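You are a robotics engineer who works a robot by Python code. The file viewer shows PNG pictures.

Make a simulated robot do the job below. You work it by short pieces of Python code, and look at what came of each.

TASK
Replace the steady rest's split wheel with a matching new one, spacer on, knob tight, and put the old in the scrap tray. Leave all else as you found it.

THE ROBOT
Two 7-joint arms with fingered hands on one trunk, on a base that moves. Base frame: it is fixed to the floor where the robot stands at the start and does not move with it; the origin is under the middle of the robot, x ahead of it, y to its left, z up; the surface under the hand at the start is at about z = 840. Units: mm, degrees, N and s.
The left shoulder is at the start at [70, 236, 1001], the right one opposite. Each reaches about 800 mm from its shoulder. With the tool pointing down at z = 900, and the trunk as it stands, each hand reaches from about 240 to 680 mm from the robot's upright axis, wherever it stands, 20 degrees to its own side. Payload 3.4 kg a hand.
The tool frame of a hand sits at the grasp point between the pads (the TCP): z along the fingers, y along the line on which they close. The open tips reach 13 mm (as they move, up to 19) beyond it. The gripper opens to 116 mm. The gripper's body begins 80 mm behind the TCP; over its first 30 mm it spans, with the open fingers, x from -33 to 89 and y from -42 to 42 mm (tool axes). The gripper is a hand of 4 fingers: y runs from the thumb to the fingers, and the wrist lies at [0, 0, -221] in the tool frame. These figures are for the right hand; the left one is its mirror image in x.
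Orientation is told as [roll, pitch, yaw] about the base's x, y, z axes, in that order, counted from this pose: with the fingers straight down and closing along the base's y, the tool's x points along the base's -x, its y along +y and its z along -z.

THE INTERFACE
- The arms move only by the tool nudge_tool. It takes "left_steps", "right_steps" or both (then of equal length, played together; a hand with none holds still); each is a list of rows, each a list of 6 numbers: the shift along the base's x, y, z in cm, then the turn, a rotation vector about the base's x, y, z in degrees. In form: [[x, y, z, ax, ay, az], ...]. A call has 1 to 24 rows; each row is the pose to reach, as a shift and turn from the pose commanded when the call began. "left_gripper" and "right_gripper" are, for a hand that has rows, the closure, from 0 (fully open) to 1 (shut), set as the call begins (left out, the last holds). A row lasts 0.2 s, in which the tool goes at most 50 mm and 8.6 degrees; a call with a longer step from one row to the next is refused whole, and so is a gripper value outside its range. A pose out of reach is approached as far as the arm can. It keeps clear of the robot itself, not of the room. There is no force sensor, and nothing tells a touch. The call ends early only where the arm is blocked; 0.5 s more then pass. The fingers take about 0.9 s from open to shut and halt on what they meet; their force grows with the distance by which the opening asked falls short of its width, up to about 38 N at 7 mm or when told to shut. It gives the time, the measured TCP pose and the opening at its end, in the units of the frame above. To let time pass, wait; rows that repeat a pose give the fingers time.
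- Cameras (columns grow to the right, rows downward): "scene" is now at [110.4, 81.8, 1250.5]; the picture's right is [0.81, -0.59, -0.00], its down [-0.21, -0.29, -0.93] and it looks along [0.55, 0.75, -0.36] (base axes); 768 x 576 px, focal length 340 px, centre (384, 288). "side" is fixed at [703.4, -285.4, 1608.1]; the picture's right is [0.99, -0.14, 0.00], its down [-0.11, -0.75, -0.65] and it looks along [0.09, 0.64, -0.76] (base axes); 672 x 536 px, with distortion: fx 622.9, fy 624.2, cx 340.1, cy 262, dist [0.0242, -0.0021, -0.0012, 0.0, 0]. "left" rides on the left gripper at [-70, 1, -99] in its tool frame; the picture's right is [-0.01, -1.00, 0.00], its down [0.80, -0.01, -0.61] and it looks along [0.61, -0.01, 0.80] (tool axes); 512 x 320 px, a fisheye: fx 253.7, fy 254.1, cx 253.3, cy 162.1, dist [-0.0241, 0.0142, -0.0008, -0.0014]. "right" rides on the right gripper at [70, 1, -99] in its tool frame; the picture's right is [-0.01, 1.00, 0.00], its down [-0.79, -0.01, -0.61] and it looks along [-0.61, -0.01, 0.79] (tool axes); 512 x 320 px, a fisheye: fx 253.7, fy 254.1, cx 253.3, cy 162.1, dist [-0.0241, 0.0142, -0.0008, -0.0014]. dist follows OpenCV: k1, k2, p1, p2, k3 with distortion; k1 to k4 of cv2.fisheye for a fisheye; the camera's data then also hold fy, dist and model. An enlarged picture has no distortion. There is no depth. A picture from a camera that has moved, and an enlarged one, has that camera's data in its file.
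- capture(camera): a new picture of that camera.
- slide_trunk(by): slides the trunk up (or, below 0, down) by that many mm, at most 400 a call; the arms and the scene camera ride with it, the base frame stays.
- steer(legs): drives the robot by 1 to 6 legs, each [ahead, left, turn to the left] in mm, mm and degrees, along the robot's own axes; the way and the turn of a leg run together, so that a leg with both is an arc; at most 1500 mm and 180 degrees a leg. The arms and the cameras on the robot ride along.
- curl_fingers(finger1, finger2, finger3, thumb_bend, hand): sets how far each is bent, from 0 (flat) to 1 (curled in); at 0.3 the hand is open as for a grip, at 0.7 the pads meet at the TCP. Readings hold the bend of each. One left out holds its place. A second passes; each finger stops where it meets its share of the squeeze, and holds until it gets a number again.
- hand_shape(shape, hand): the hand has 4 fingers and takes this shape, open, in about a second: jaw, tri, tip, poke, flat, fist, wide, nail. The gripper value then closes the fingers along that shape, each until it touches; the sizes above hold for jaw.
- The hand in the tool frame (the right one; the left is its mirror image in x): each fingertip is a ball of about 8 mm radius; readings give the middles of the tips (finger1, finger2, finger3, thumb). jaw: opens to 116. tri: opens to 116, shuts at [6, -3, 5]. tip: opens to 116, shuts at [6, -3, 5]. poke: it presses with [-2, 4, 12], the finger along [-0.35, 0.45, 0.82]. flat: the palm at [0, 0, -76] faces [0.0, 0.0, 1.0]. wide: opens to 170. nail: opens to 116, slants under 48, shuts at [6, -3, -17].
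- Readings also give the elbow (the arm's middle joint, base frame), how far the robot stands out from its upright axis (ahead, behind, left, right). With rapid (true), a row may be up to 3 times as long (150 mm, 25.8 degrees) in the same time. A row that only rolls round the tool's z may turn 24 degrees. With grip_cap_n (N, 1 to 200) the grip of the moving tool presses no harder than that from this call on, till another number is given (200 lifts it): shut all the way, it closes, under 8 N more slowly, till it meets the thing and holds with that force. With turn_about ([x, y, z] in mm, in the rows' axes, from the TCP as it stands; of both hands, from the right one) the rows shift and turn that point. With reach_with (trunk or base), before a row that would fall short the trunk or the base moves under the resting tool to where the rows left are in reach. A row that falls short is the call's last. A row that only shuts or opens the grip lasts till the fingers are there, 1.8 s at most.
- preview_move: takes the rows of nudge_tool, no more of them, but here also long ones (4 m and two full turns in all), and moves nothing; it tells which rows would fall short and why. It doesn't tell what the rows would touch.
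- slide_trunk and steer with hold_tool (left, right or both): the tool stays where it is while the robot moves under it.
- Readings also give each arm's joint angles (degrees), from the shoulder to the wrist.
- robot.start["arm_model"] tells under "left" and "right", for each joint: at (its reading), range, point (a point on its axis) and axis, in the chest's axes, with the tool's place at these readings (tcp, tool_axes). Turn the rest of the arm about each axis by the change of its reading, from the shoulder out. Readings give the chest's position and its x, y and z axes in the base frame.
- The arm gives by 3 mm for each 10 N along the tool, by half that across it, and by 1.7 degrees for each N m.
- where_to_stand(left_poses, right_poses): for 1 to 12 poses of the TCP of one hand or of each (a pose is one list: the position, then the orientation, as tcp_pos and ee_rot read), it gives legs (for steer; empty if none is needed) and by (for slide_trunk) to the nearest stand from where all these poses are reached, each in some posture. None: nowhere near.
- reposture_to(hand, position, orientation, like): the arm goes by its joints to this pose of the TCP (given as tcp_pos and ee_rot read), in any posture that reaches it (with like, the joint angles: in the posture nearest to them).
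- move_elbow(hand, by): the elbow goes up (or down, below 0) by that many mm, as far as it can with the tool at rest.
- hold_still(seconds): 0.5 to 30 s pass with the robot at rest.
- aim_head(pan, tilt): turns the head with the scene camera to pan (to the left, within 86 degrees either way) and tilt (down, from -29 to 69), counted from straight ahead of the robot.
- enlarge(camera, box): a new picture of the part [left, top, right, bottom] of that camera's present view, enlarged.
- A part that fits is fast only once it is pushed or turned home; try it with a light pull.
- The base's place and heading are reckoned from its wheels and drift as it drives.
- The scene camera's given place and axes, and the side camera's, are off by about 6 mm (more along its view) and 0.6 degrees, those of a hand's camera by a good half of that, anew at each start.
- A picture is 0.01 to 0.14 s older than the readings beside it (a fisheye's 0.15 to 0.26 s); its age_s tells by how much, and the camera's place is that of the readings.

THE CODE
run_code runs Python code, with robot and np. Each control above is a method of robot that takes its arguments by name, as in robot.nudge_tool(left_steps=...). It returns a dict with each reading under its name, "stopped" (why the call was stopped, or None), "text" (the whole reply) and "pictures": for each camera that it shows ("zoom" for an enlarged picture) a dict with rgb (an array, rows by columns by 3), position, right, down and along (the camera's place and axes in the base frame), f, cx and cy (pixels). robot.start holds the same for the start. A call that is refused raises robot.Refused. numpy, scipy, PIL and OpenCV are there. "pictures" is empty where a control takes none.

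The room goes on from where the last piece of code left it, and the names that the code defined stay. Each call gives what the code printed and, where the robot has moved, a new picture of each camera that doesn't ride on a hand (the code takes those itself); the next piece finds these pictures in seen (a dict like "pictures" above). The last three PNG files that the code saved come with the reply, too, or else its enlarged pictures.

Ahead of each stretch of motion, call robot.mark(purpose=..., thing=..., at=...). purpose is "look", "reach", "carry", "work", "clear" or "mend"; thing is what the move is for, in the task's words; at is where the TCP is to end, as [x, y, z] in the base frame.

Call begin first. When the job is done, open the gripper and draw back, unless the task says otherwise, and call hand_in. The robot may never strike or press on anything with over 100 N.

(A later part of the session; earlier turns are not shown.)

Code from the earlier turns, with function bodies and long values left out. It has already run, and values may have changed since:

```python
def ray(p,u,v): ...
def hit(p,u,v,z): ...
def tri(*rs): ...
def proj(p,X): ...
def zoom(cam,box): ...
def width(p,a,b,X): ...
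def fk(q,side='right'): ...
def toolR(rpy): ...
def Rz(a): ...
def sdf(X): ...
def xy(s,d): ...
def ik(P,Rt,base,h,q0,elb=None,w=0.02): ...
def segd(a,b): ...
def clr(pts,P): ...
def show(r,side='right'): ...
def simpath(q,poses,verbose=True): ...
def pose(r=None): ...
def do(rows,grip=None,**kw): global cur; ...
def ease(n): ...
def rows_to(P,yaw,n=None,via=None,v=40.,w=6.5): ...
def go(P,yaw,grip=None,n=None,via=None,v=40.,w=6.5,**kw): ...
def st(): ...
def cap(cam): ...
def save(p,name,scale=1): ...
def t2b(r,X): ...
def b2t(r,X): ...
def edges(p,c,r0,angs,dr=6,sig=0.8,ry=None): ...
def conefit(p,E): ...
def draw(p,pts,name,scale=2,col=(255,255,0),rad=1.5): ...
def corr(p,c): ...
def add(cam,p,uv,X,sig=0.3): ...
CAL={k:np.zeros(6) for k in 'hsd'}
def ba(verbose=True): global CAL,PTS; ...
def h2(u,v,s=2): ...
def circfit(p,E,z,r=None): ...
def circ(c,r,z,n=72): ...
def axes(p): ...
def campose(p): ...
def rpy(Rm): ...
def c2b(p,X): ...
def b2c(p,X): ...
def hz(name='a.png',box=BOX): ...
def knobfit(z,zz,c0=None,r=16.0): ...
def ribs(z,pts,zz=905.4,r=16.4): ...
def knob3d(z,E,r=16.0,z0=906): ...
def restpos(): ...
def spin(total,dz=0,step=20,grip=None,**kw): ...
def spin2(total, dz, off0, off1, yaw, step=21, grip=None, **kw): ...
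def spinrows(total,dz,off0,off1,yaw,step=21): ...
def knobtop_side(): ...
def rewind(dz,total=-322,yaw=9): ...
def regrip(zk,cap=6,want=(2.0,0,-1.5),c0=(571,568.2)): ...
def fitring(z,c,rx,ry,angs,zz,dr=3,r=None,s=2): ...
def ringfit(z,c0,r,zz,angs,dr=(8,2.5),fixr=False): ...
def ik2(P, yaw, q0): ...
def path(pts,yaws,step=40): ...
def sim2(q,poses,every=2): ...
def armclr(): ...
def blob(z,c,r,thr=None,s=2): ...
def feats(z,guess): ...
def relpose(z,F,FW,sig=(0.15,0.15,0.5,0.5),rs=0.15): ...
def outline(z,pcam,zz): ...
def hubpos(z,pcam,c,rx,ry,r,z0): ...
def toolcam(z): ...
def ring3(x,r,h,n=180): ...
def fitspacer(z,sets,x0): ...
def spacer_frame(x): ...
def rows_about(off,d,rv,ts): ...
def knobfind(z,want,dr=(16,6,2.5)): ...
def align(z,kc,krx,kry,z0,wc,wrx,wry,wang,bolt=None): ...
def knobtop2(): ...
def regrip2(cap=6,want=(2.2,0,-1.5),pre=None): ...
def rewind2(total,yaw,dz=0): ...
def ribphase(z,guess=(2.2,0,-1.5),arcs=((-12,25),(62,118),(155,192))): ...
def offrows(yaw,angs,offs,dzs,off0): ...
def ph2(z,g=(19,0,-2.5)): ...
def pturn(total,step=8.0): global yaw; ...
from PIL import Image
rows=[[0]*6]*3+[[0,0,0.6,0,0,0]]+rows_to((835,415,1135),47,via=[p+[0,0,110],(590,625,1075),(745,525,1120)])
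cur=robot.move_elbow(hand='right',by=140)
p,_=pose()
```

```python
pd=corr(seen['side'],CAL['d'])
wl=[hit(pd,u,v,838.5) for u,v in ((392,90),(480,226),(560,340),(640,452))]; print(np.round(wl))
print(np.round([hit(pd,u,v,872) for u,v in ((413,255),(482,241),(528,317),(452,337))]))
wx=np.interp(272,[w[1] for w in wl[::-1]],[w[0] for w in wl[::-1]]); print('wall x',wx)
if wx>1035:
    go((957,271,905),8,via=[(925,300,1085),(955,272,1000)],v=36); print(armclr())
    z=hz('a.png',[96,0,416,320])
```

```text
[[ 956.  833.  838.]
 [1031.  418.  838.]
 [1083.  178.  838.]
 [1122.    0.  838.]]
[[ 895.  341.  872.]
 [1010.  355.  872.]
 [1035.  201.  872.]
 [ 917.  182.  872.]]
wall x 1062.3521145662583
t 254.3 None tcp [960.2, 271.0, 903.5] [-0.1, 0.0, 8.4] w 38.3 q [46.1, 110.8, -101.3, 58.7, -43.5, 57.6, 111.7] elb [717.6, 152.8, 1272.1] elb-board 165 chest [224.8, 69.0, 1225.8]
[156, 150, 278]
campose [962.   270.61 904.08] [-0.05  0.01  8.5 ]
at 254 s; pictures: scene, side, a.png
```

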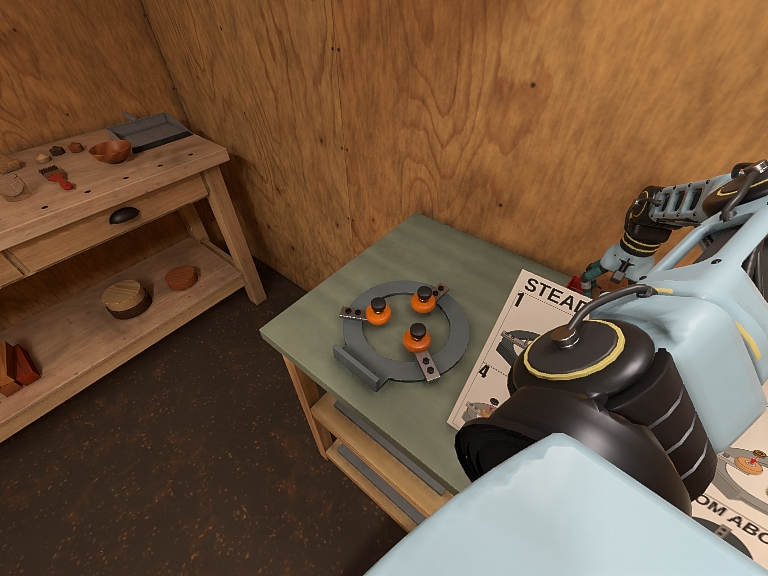

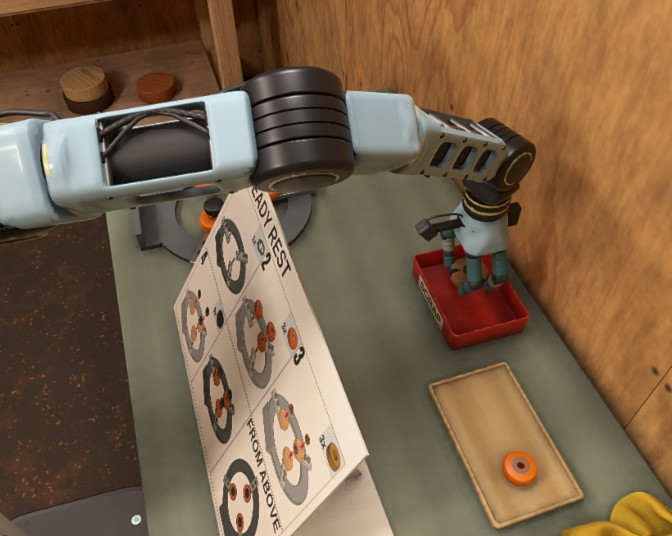

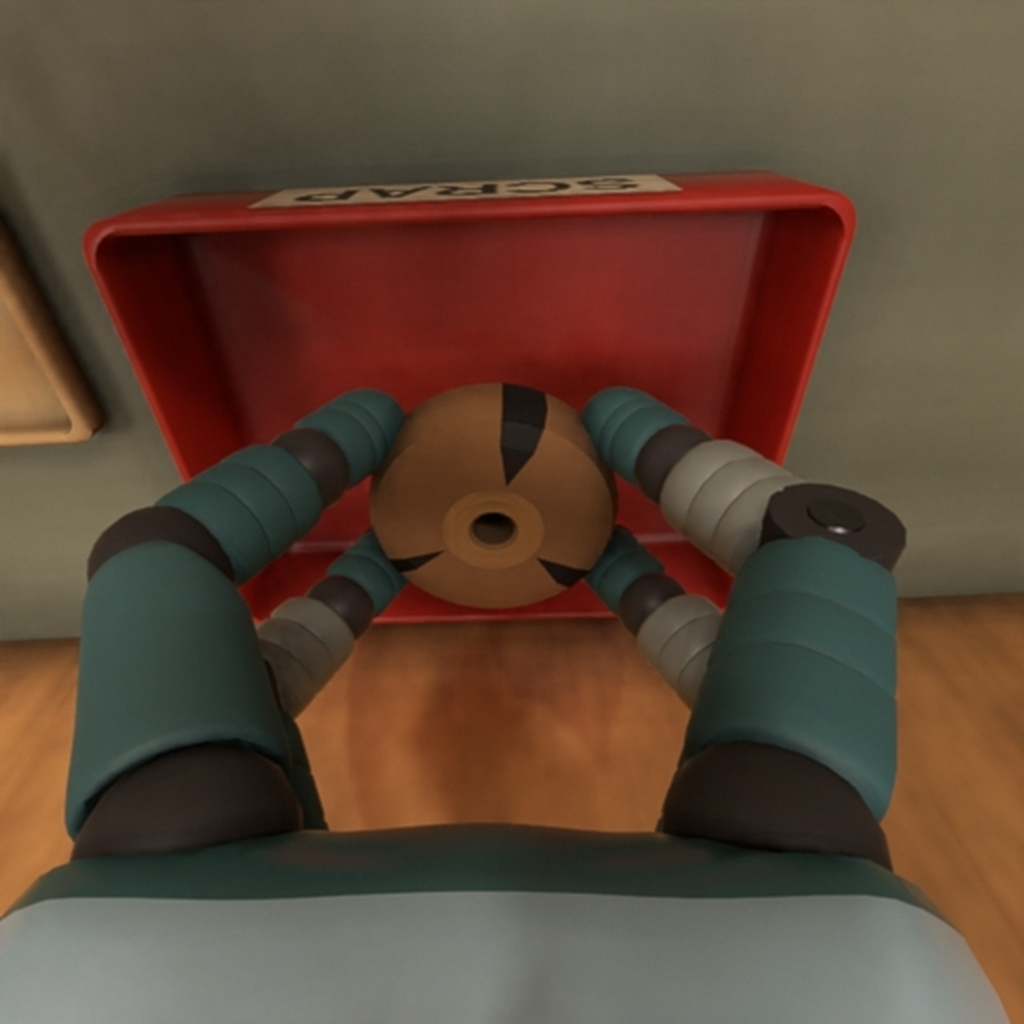

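```python
robot.mark(purpose='carry',thing='old split wheel',at=[960,271,857])
do([[0,0,dz,0,0,0] for dz in (-1.3,-2.8,-3.9,-4.4,-4.65)]); st(); print(armclr(),cur['right_fingertips'])
z=hz('a.png',[96,0,416,320]); zt=zoom('side',[390,200,560,360]); save(zt,'t.png',1)
```

```text
t 256.0 None tcp [960.2, 269.3, 857.1] [-0.1, -0.1, 8.1] w 38.2 q [48.3, 104.0, -110.8, 53.7, -36.2, 52.8, 108.2] elb [720.2, 172.8, 1242.2] elb-board 136 chest [224.8, 69.0, 1225.8]
[134, 127, 278] [[19.8, 27.1, 4.3], [-18.7, 28.9, 4.1], [-18.6, -27.0, 4.9], [19.8, -26.0, 4.3]]
campose [960.64 270.42 857.45] [-0.11  0.04  8.11]
at 256 s; pictures: scene, side, a.png, t.png
```

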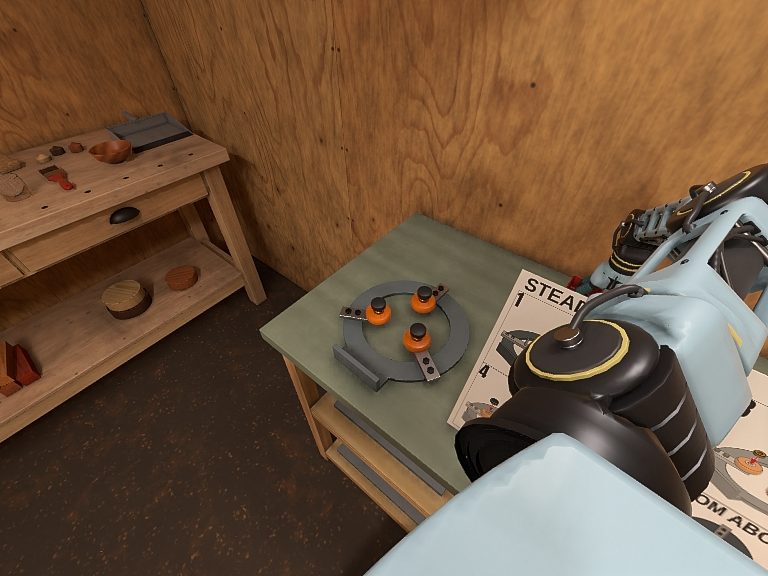

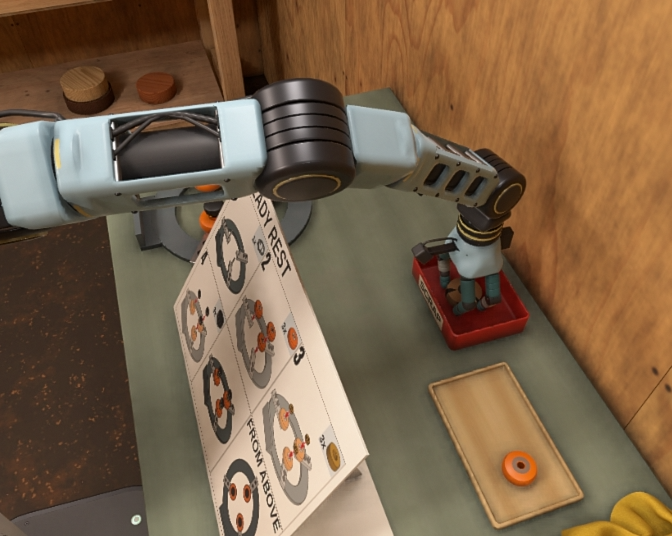

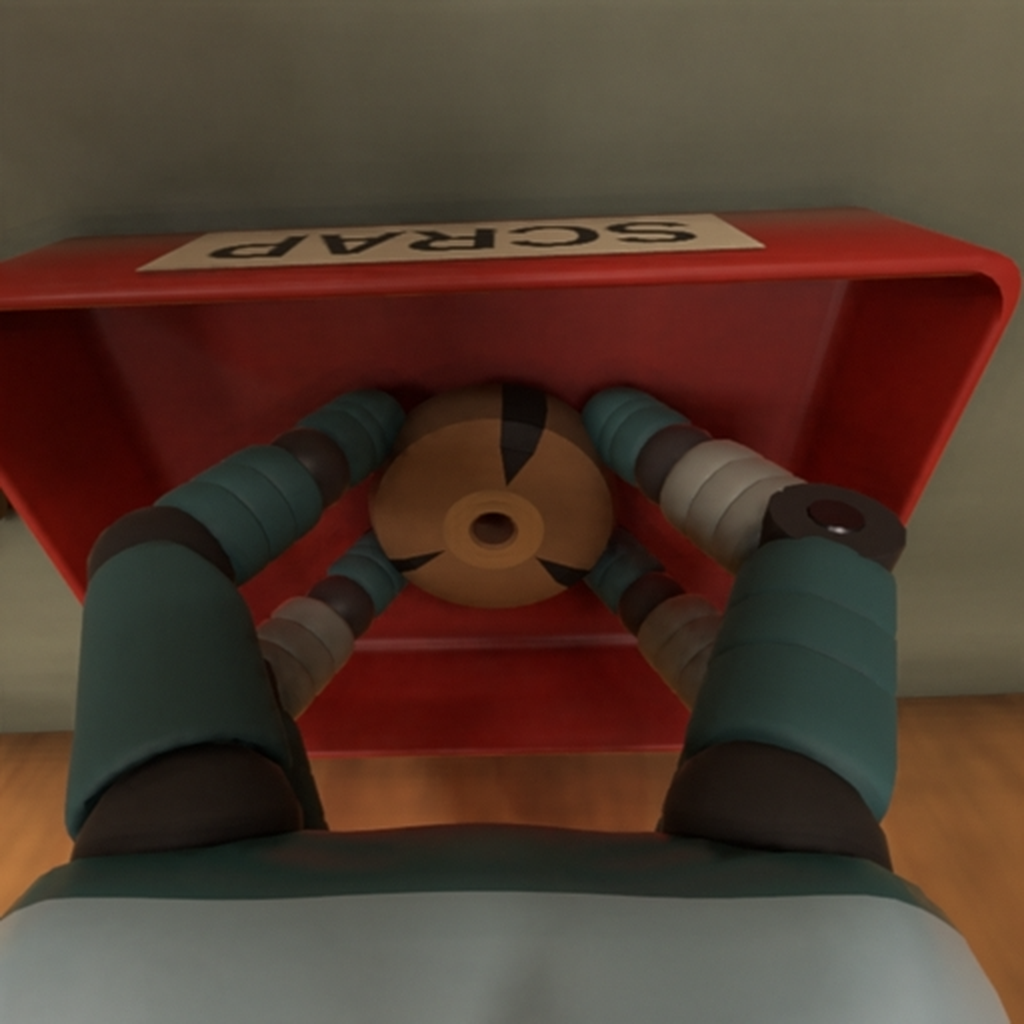

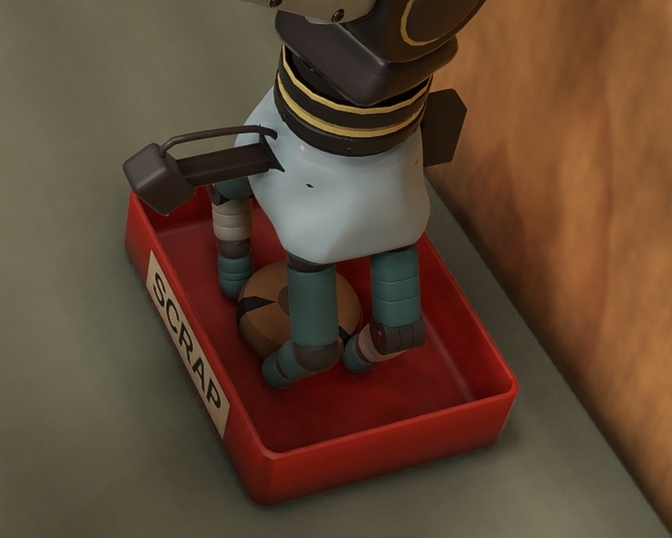

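```python
robot.mark(purpose='clear',thing='old split wheel',at=[900,330,1100])
do([[0,0,-0.05,0,0,0]]*3+[[0,0,dz,0,0,0] for dz in (0.6,2.2,4.8,8.0)],1-58/116); st()
go((900,330,1100),20,grip=0.0,via=[(950,280,1030)],v=36); print(armclr())
zt=zoom('side',[390,200,560,360]); save(zt,'t.png',1)
zr=zoom('scene',[320,255,490,400]); save(zr,'r.png',1)
zk=zoom('side',[160,140,310,260]); save(zk,'k.png',1)
```

```text
t 258.7 None tcp [959.7, 270.6, 937.0] [-0.1, -0.1, 8.0] w 59.0 q [44.4, 115.2, -95.4, 61.8, -46.6, 61.1, 114.1] elb [714.9, 141.1, 1289.5] elb-board 182 chest [224.8, 69.5, 1224.8]
t 260.4 None tcp [899.8, 326.6, 1102.5] [-0.3, 0.1, 20.1] w 116.0 q [34.7, 131.3, -65.4, 76.7, -52.3, 79.2, 117.5] elb [679.4, 120.9, 1364.8] elb-board 258 chest [223.9, 68.6, 1223.6]
[229, 246, 227]
at 260 s; pictures: scene, side, t.png, r.png, k.png
```

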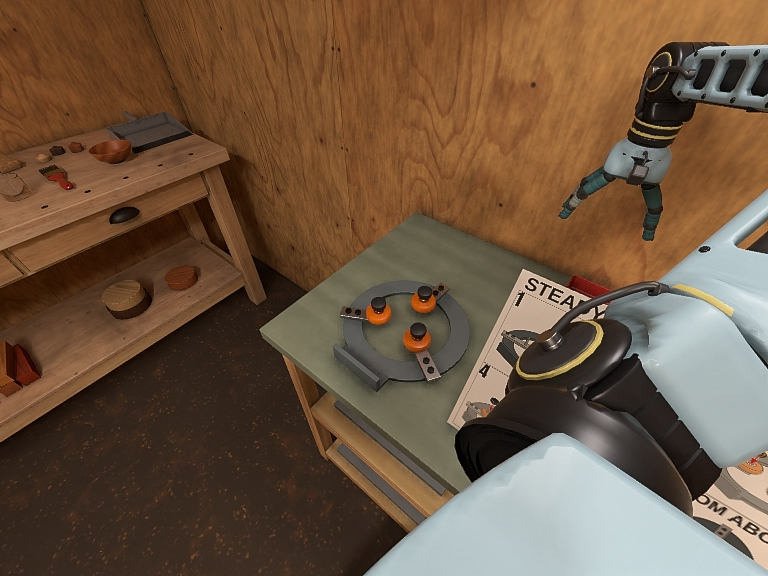

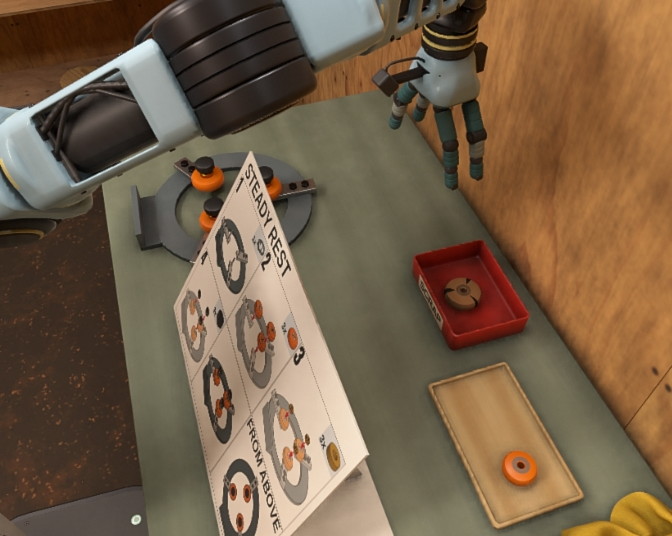

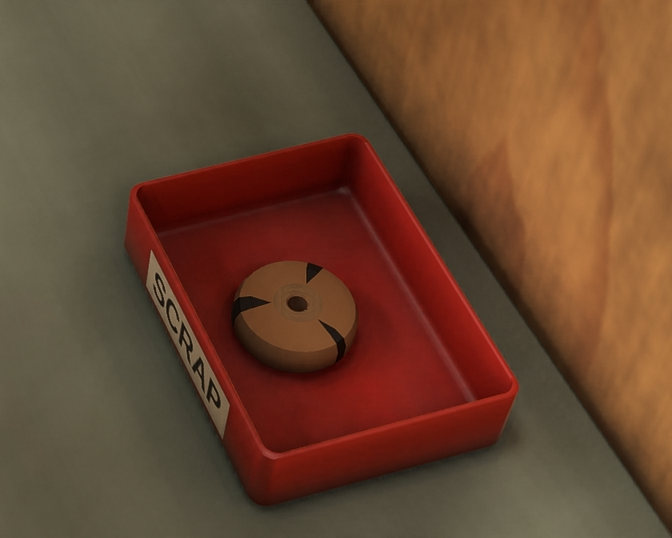

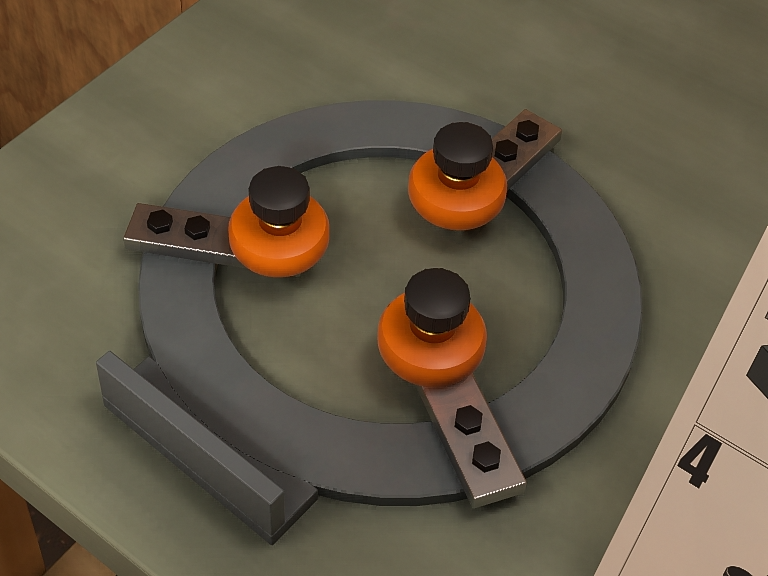

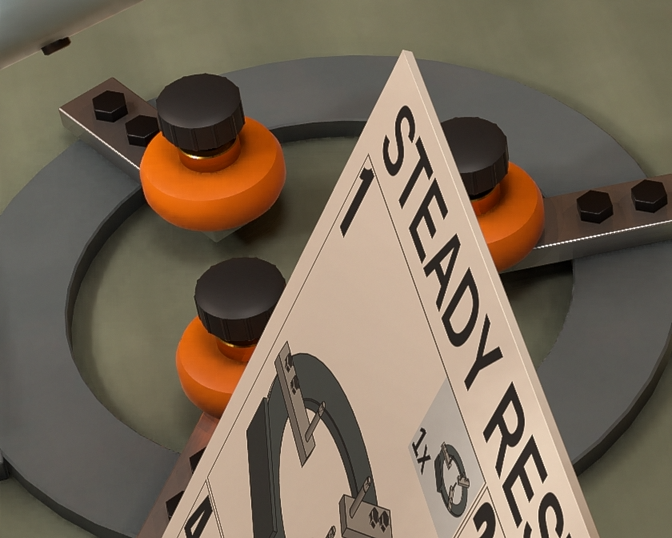

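```python
a=robot.start['pictures']['side']['rgb'] if 'pictures' in robot.start else robot.start['side']['rgb']
b=seen['side']['rgb']
Image.fromarray(np.hstack([a,b])).save('cmp.png')
ims=[]
for bx in ([358,290,398,330],[404,280,444,320],[397,317,437,357]):
    zz=zoom('scene',bx); ims.append(zz['rgb'])
Image.fromarray(np.hstack(ims)).save('three.png'); print([i.shape for i in ims]); print(restpos())
```

```text
[(576, 768, 3), (576, 768, 3), (576, 768, 3)]
[[ 15.63 -11.3 ]
 [  9.53   2.21]]
at 260 s; pictures: cmp.png
```

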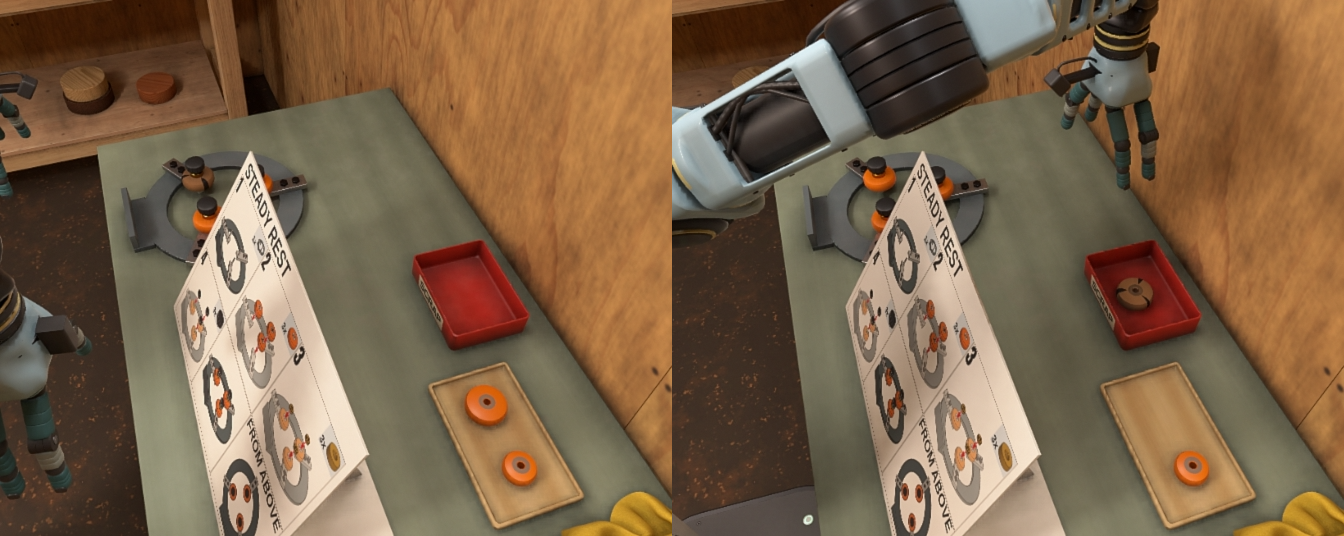

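```python
Image.fromarray(np.hstack([i[:,130:640] for i in ims])).save('three2.png')
```

```text
at 260 s; pictures: three2.png
```

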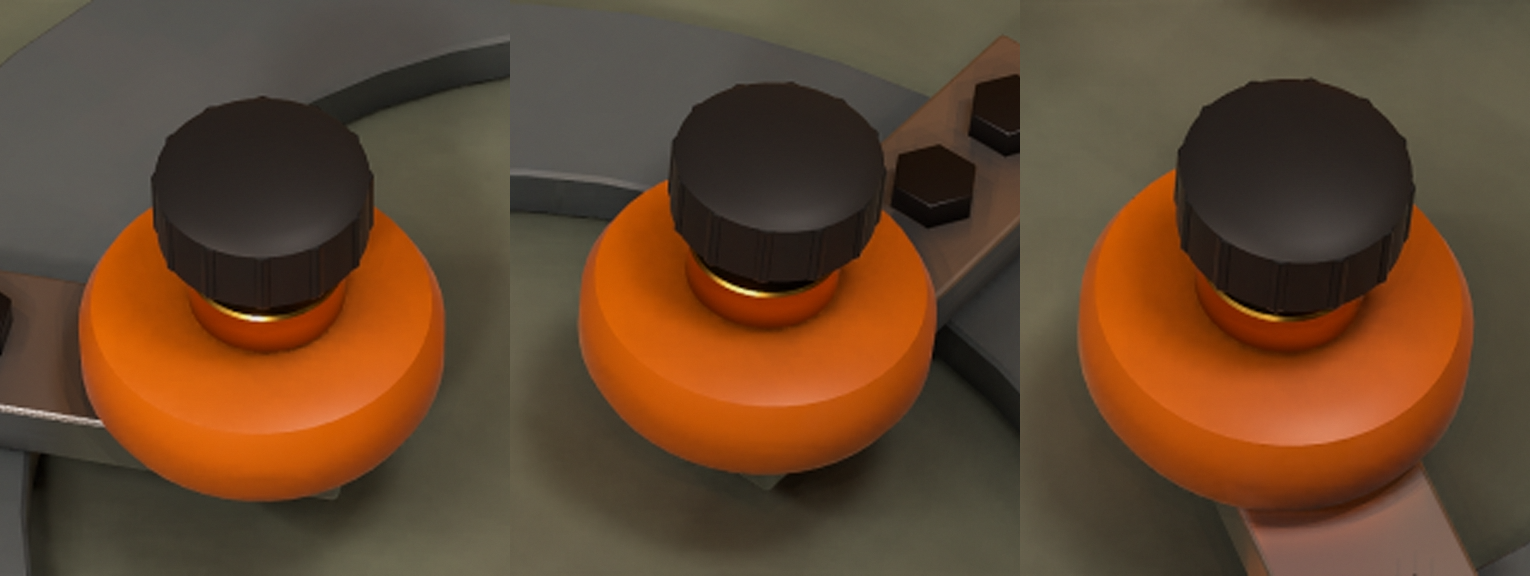

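Request:
hand_in()

```text
Handed in.
```

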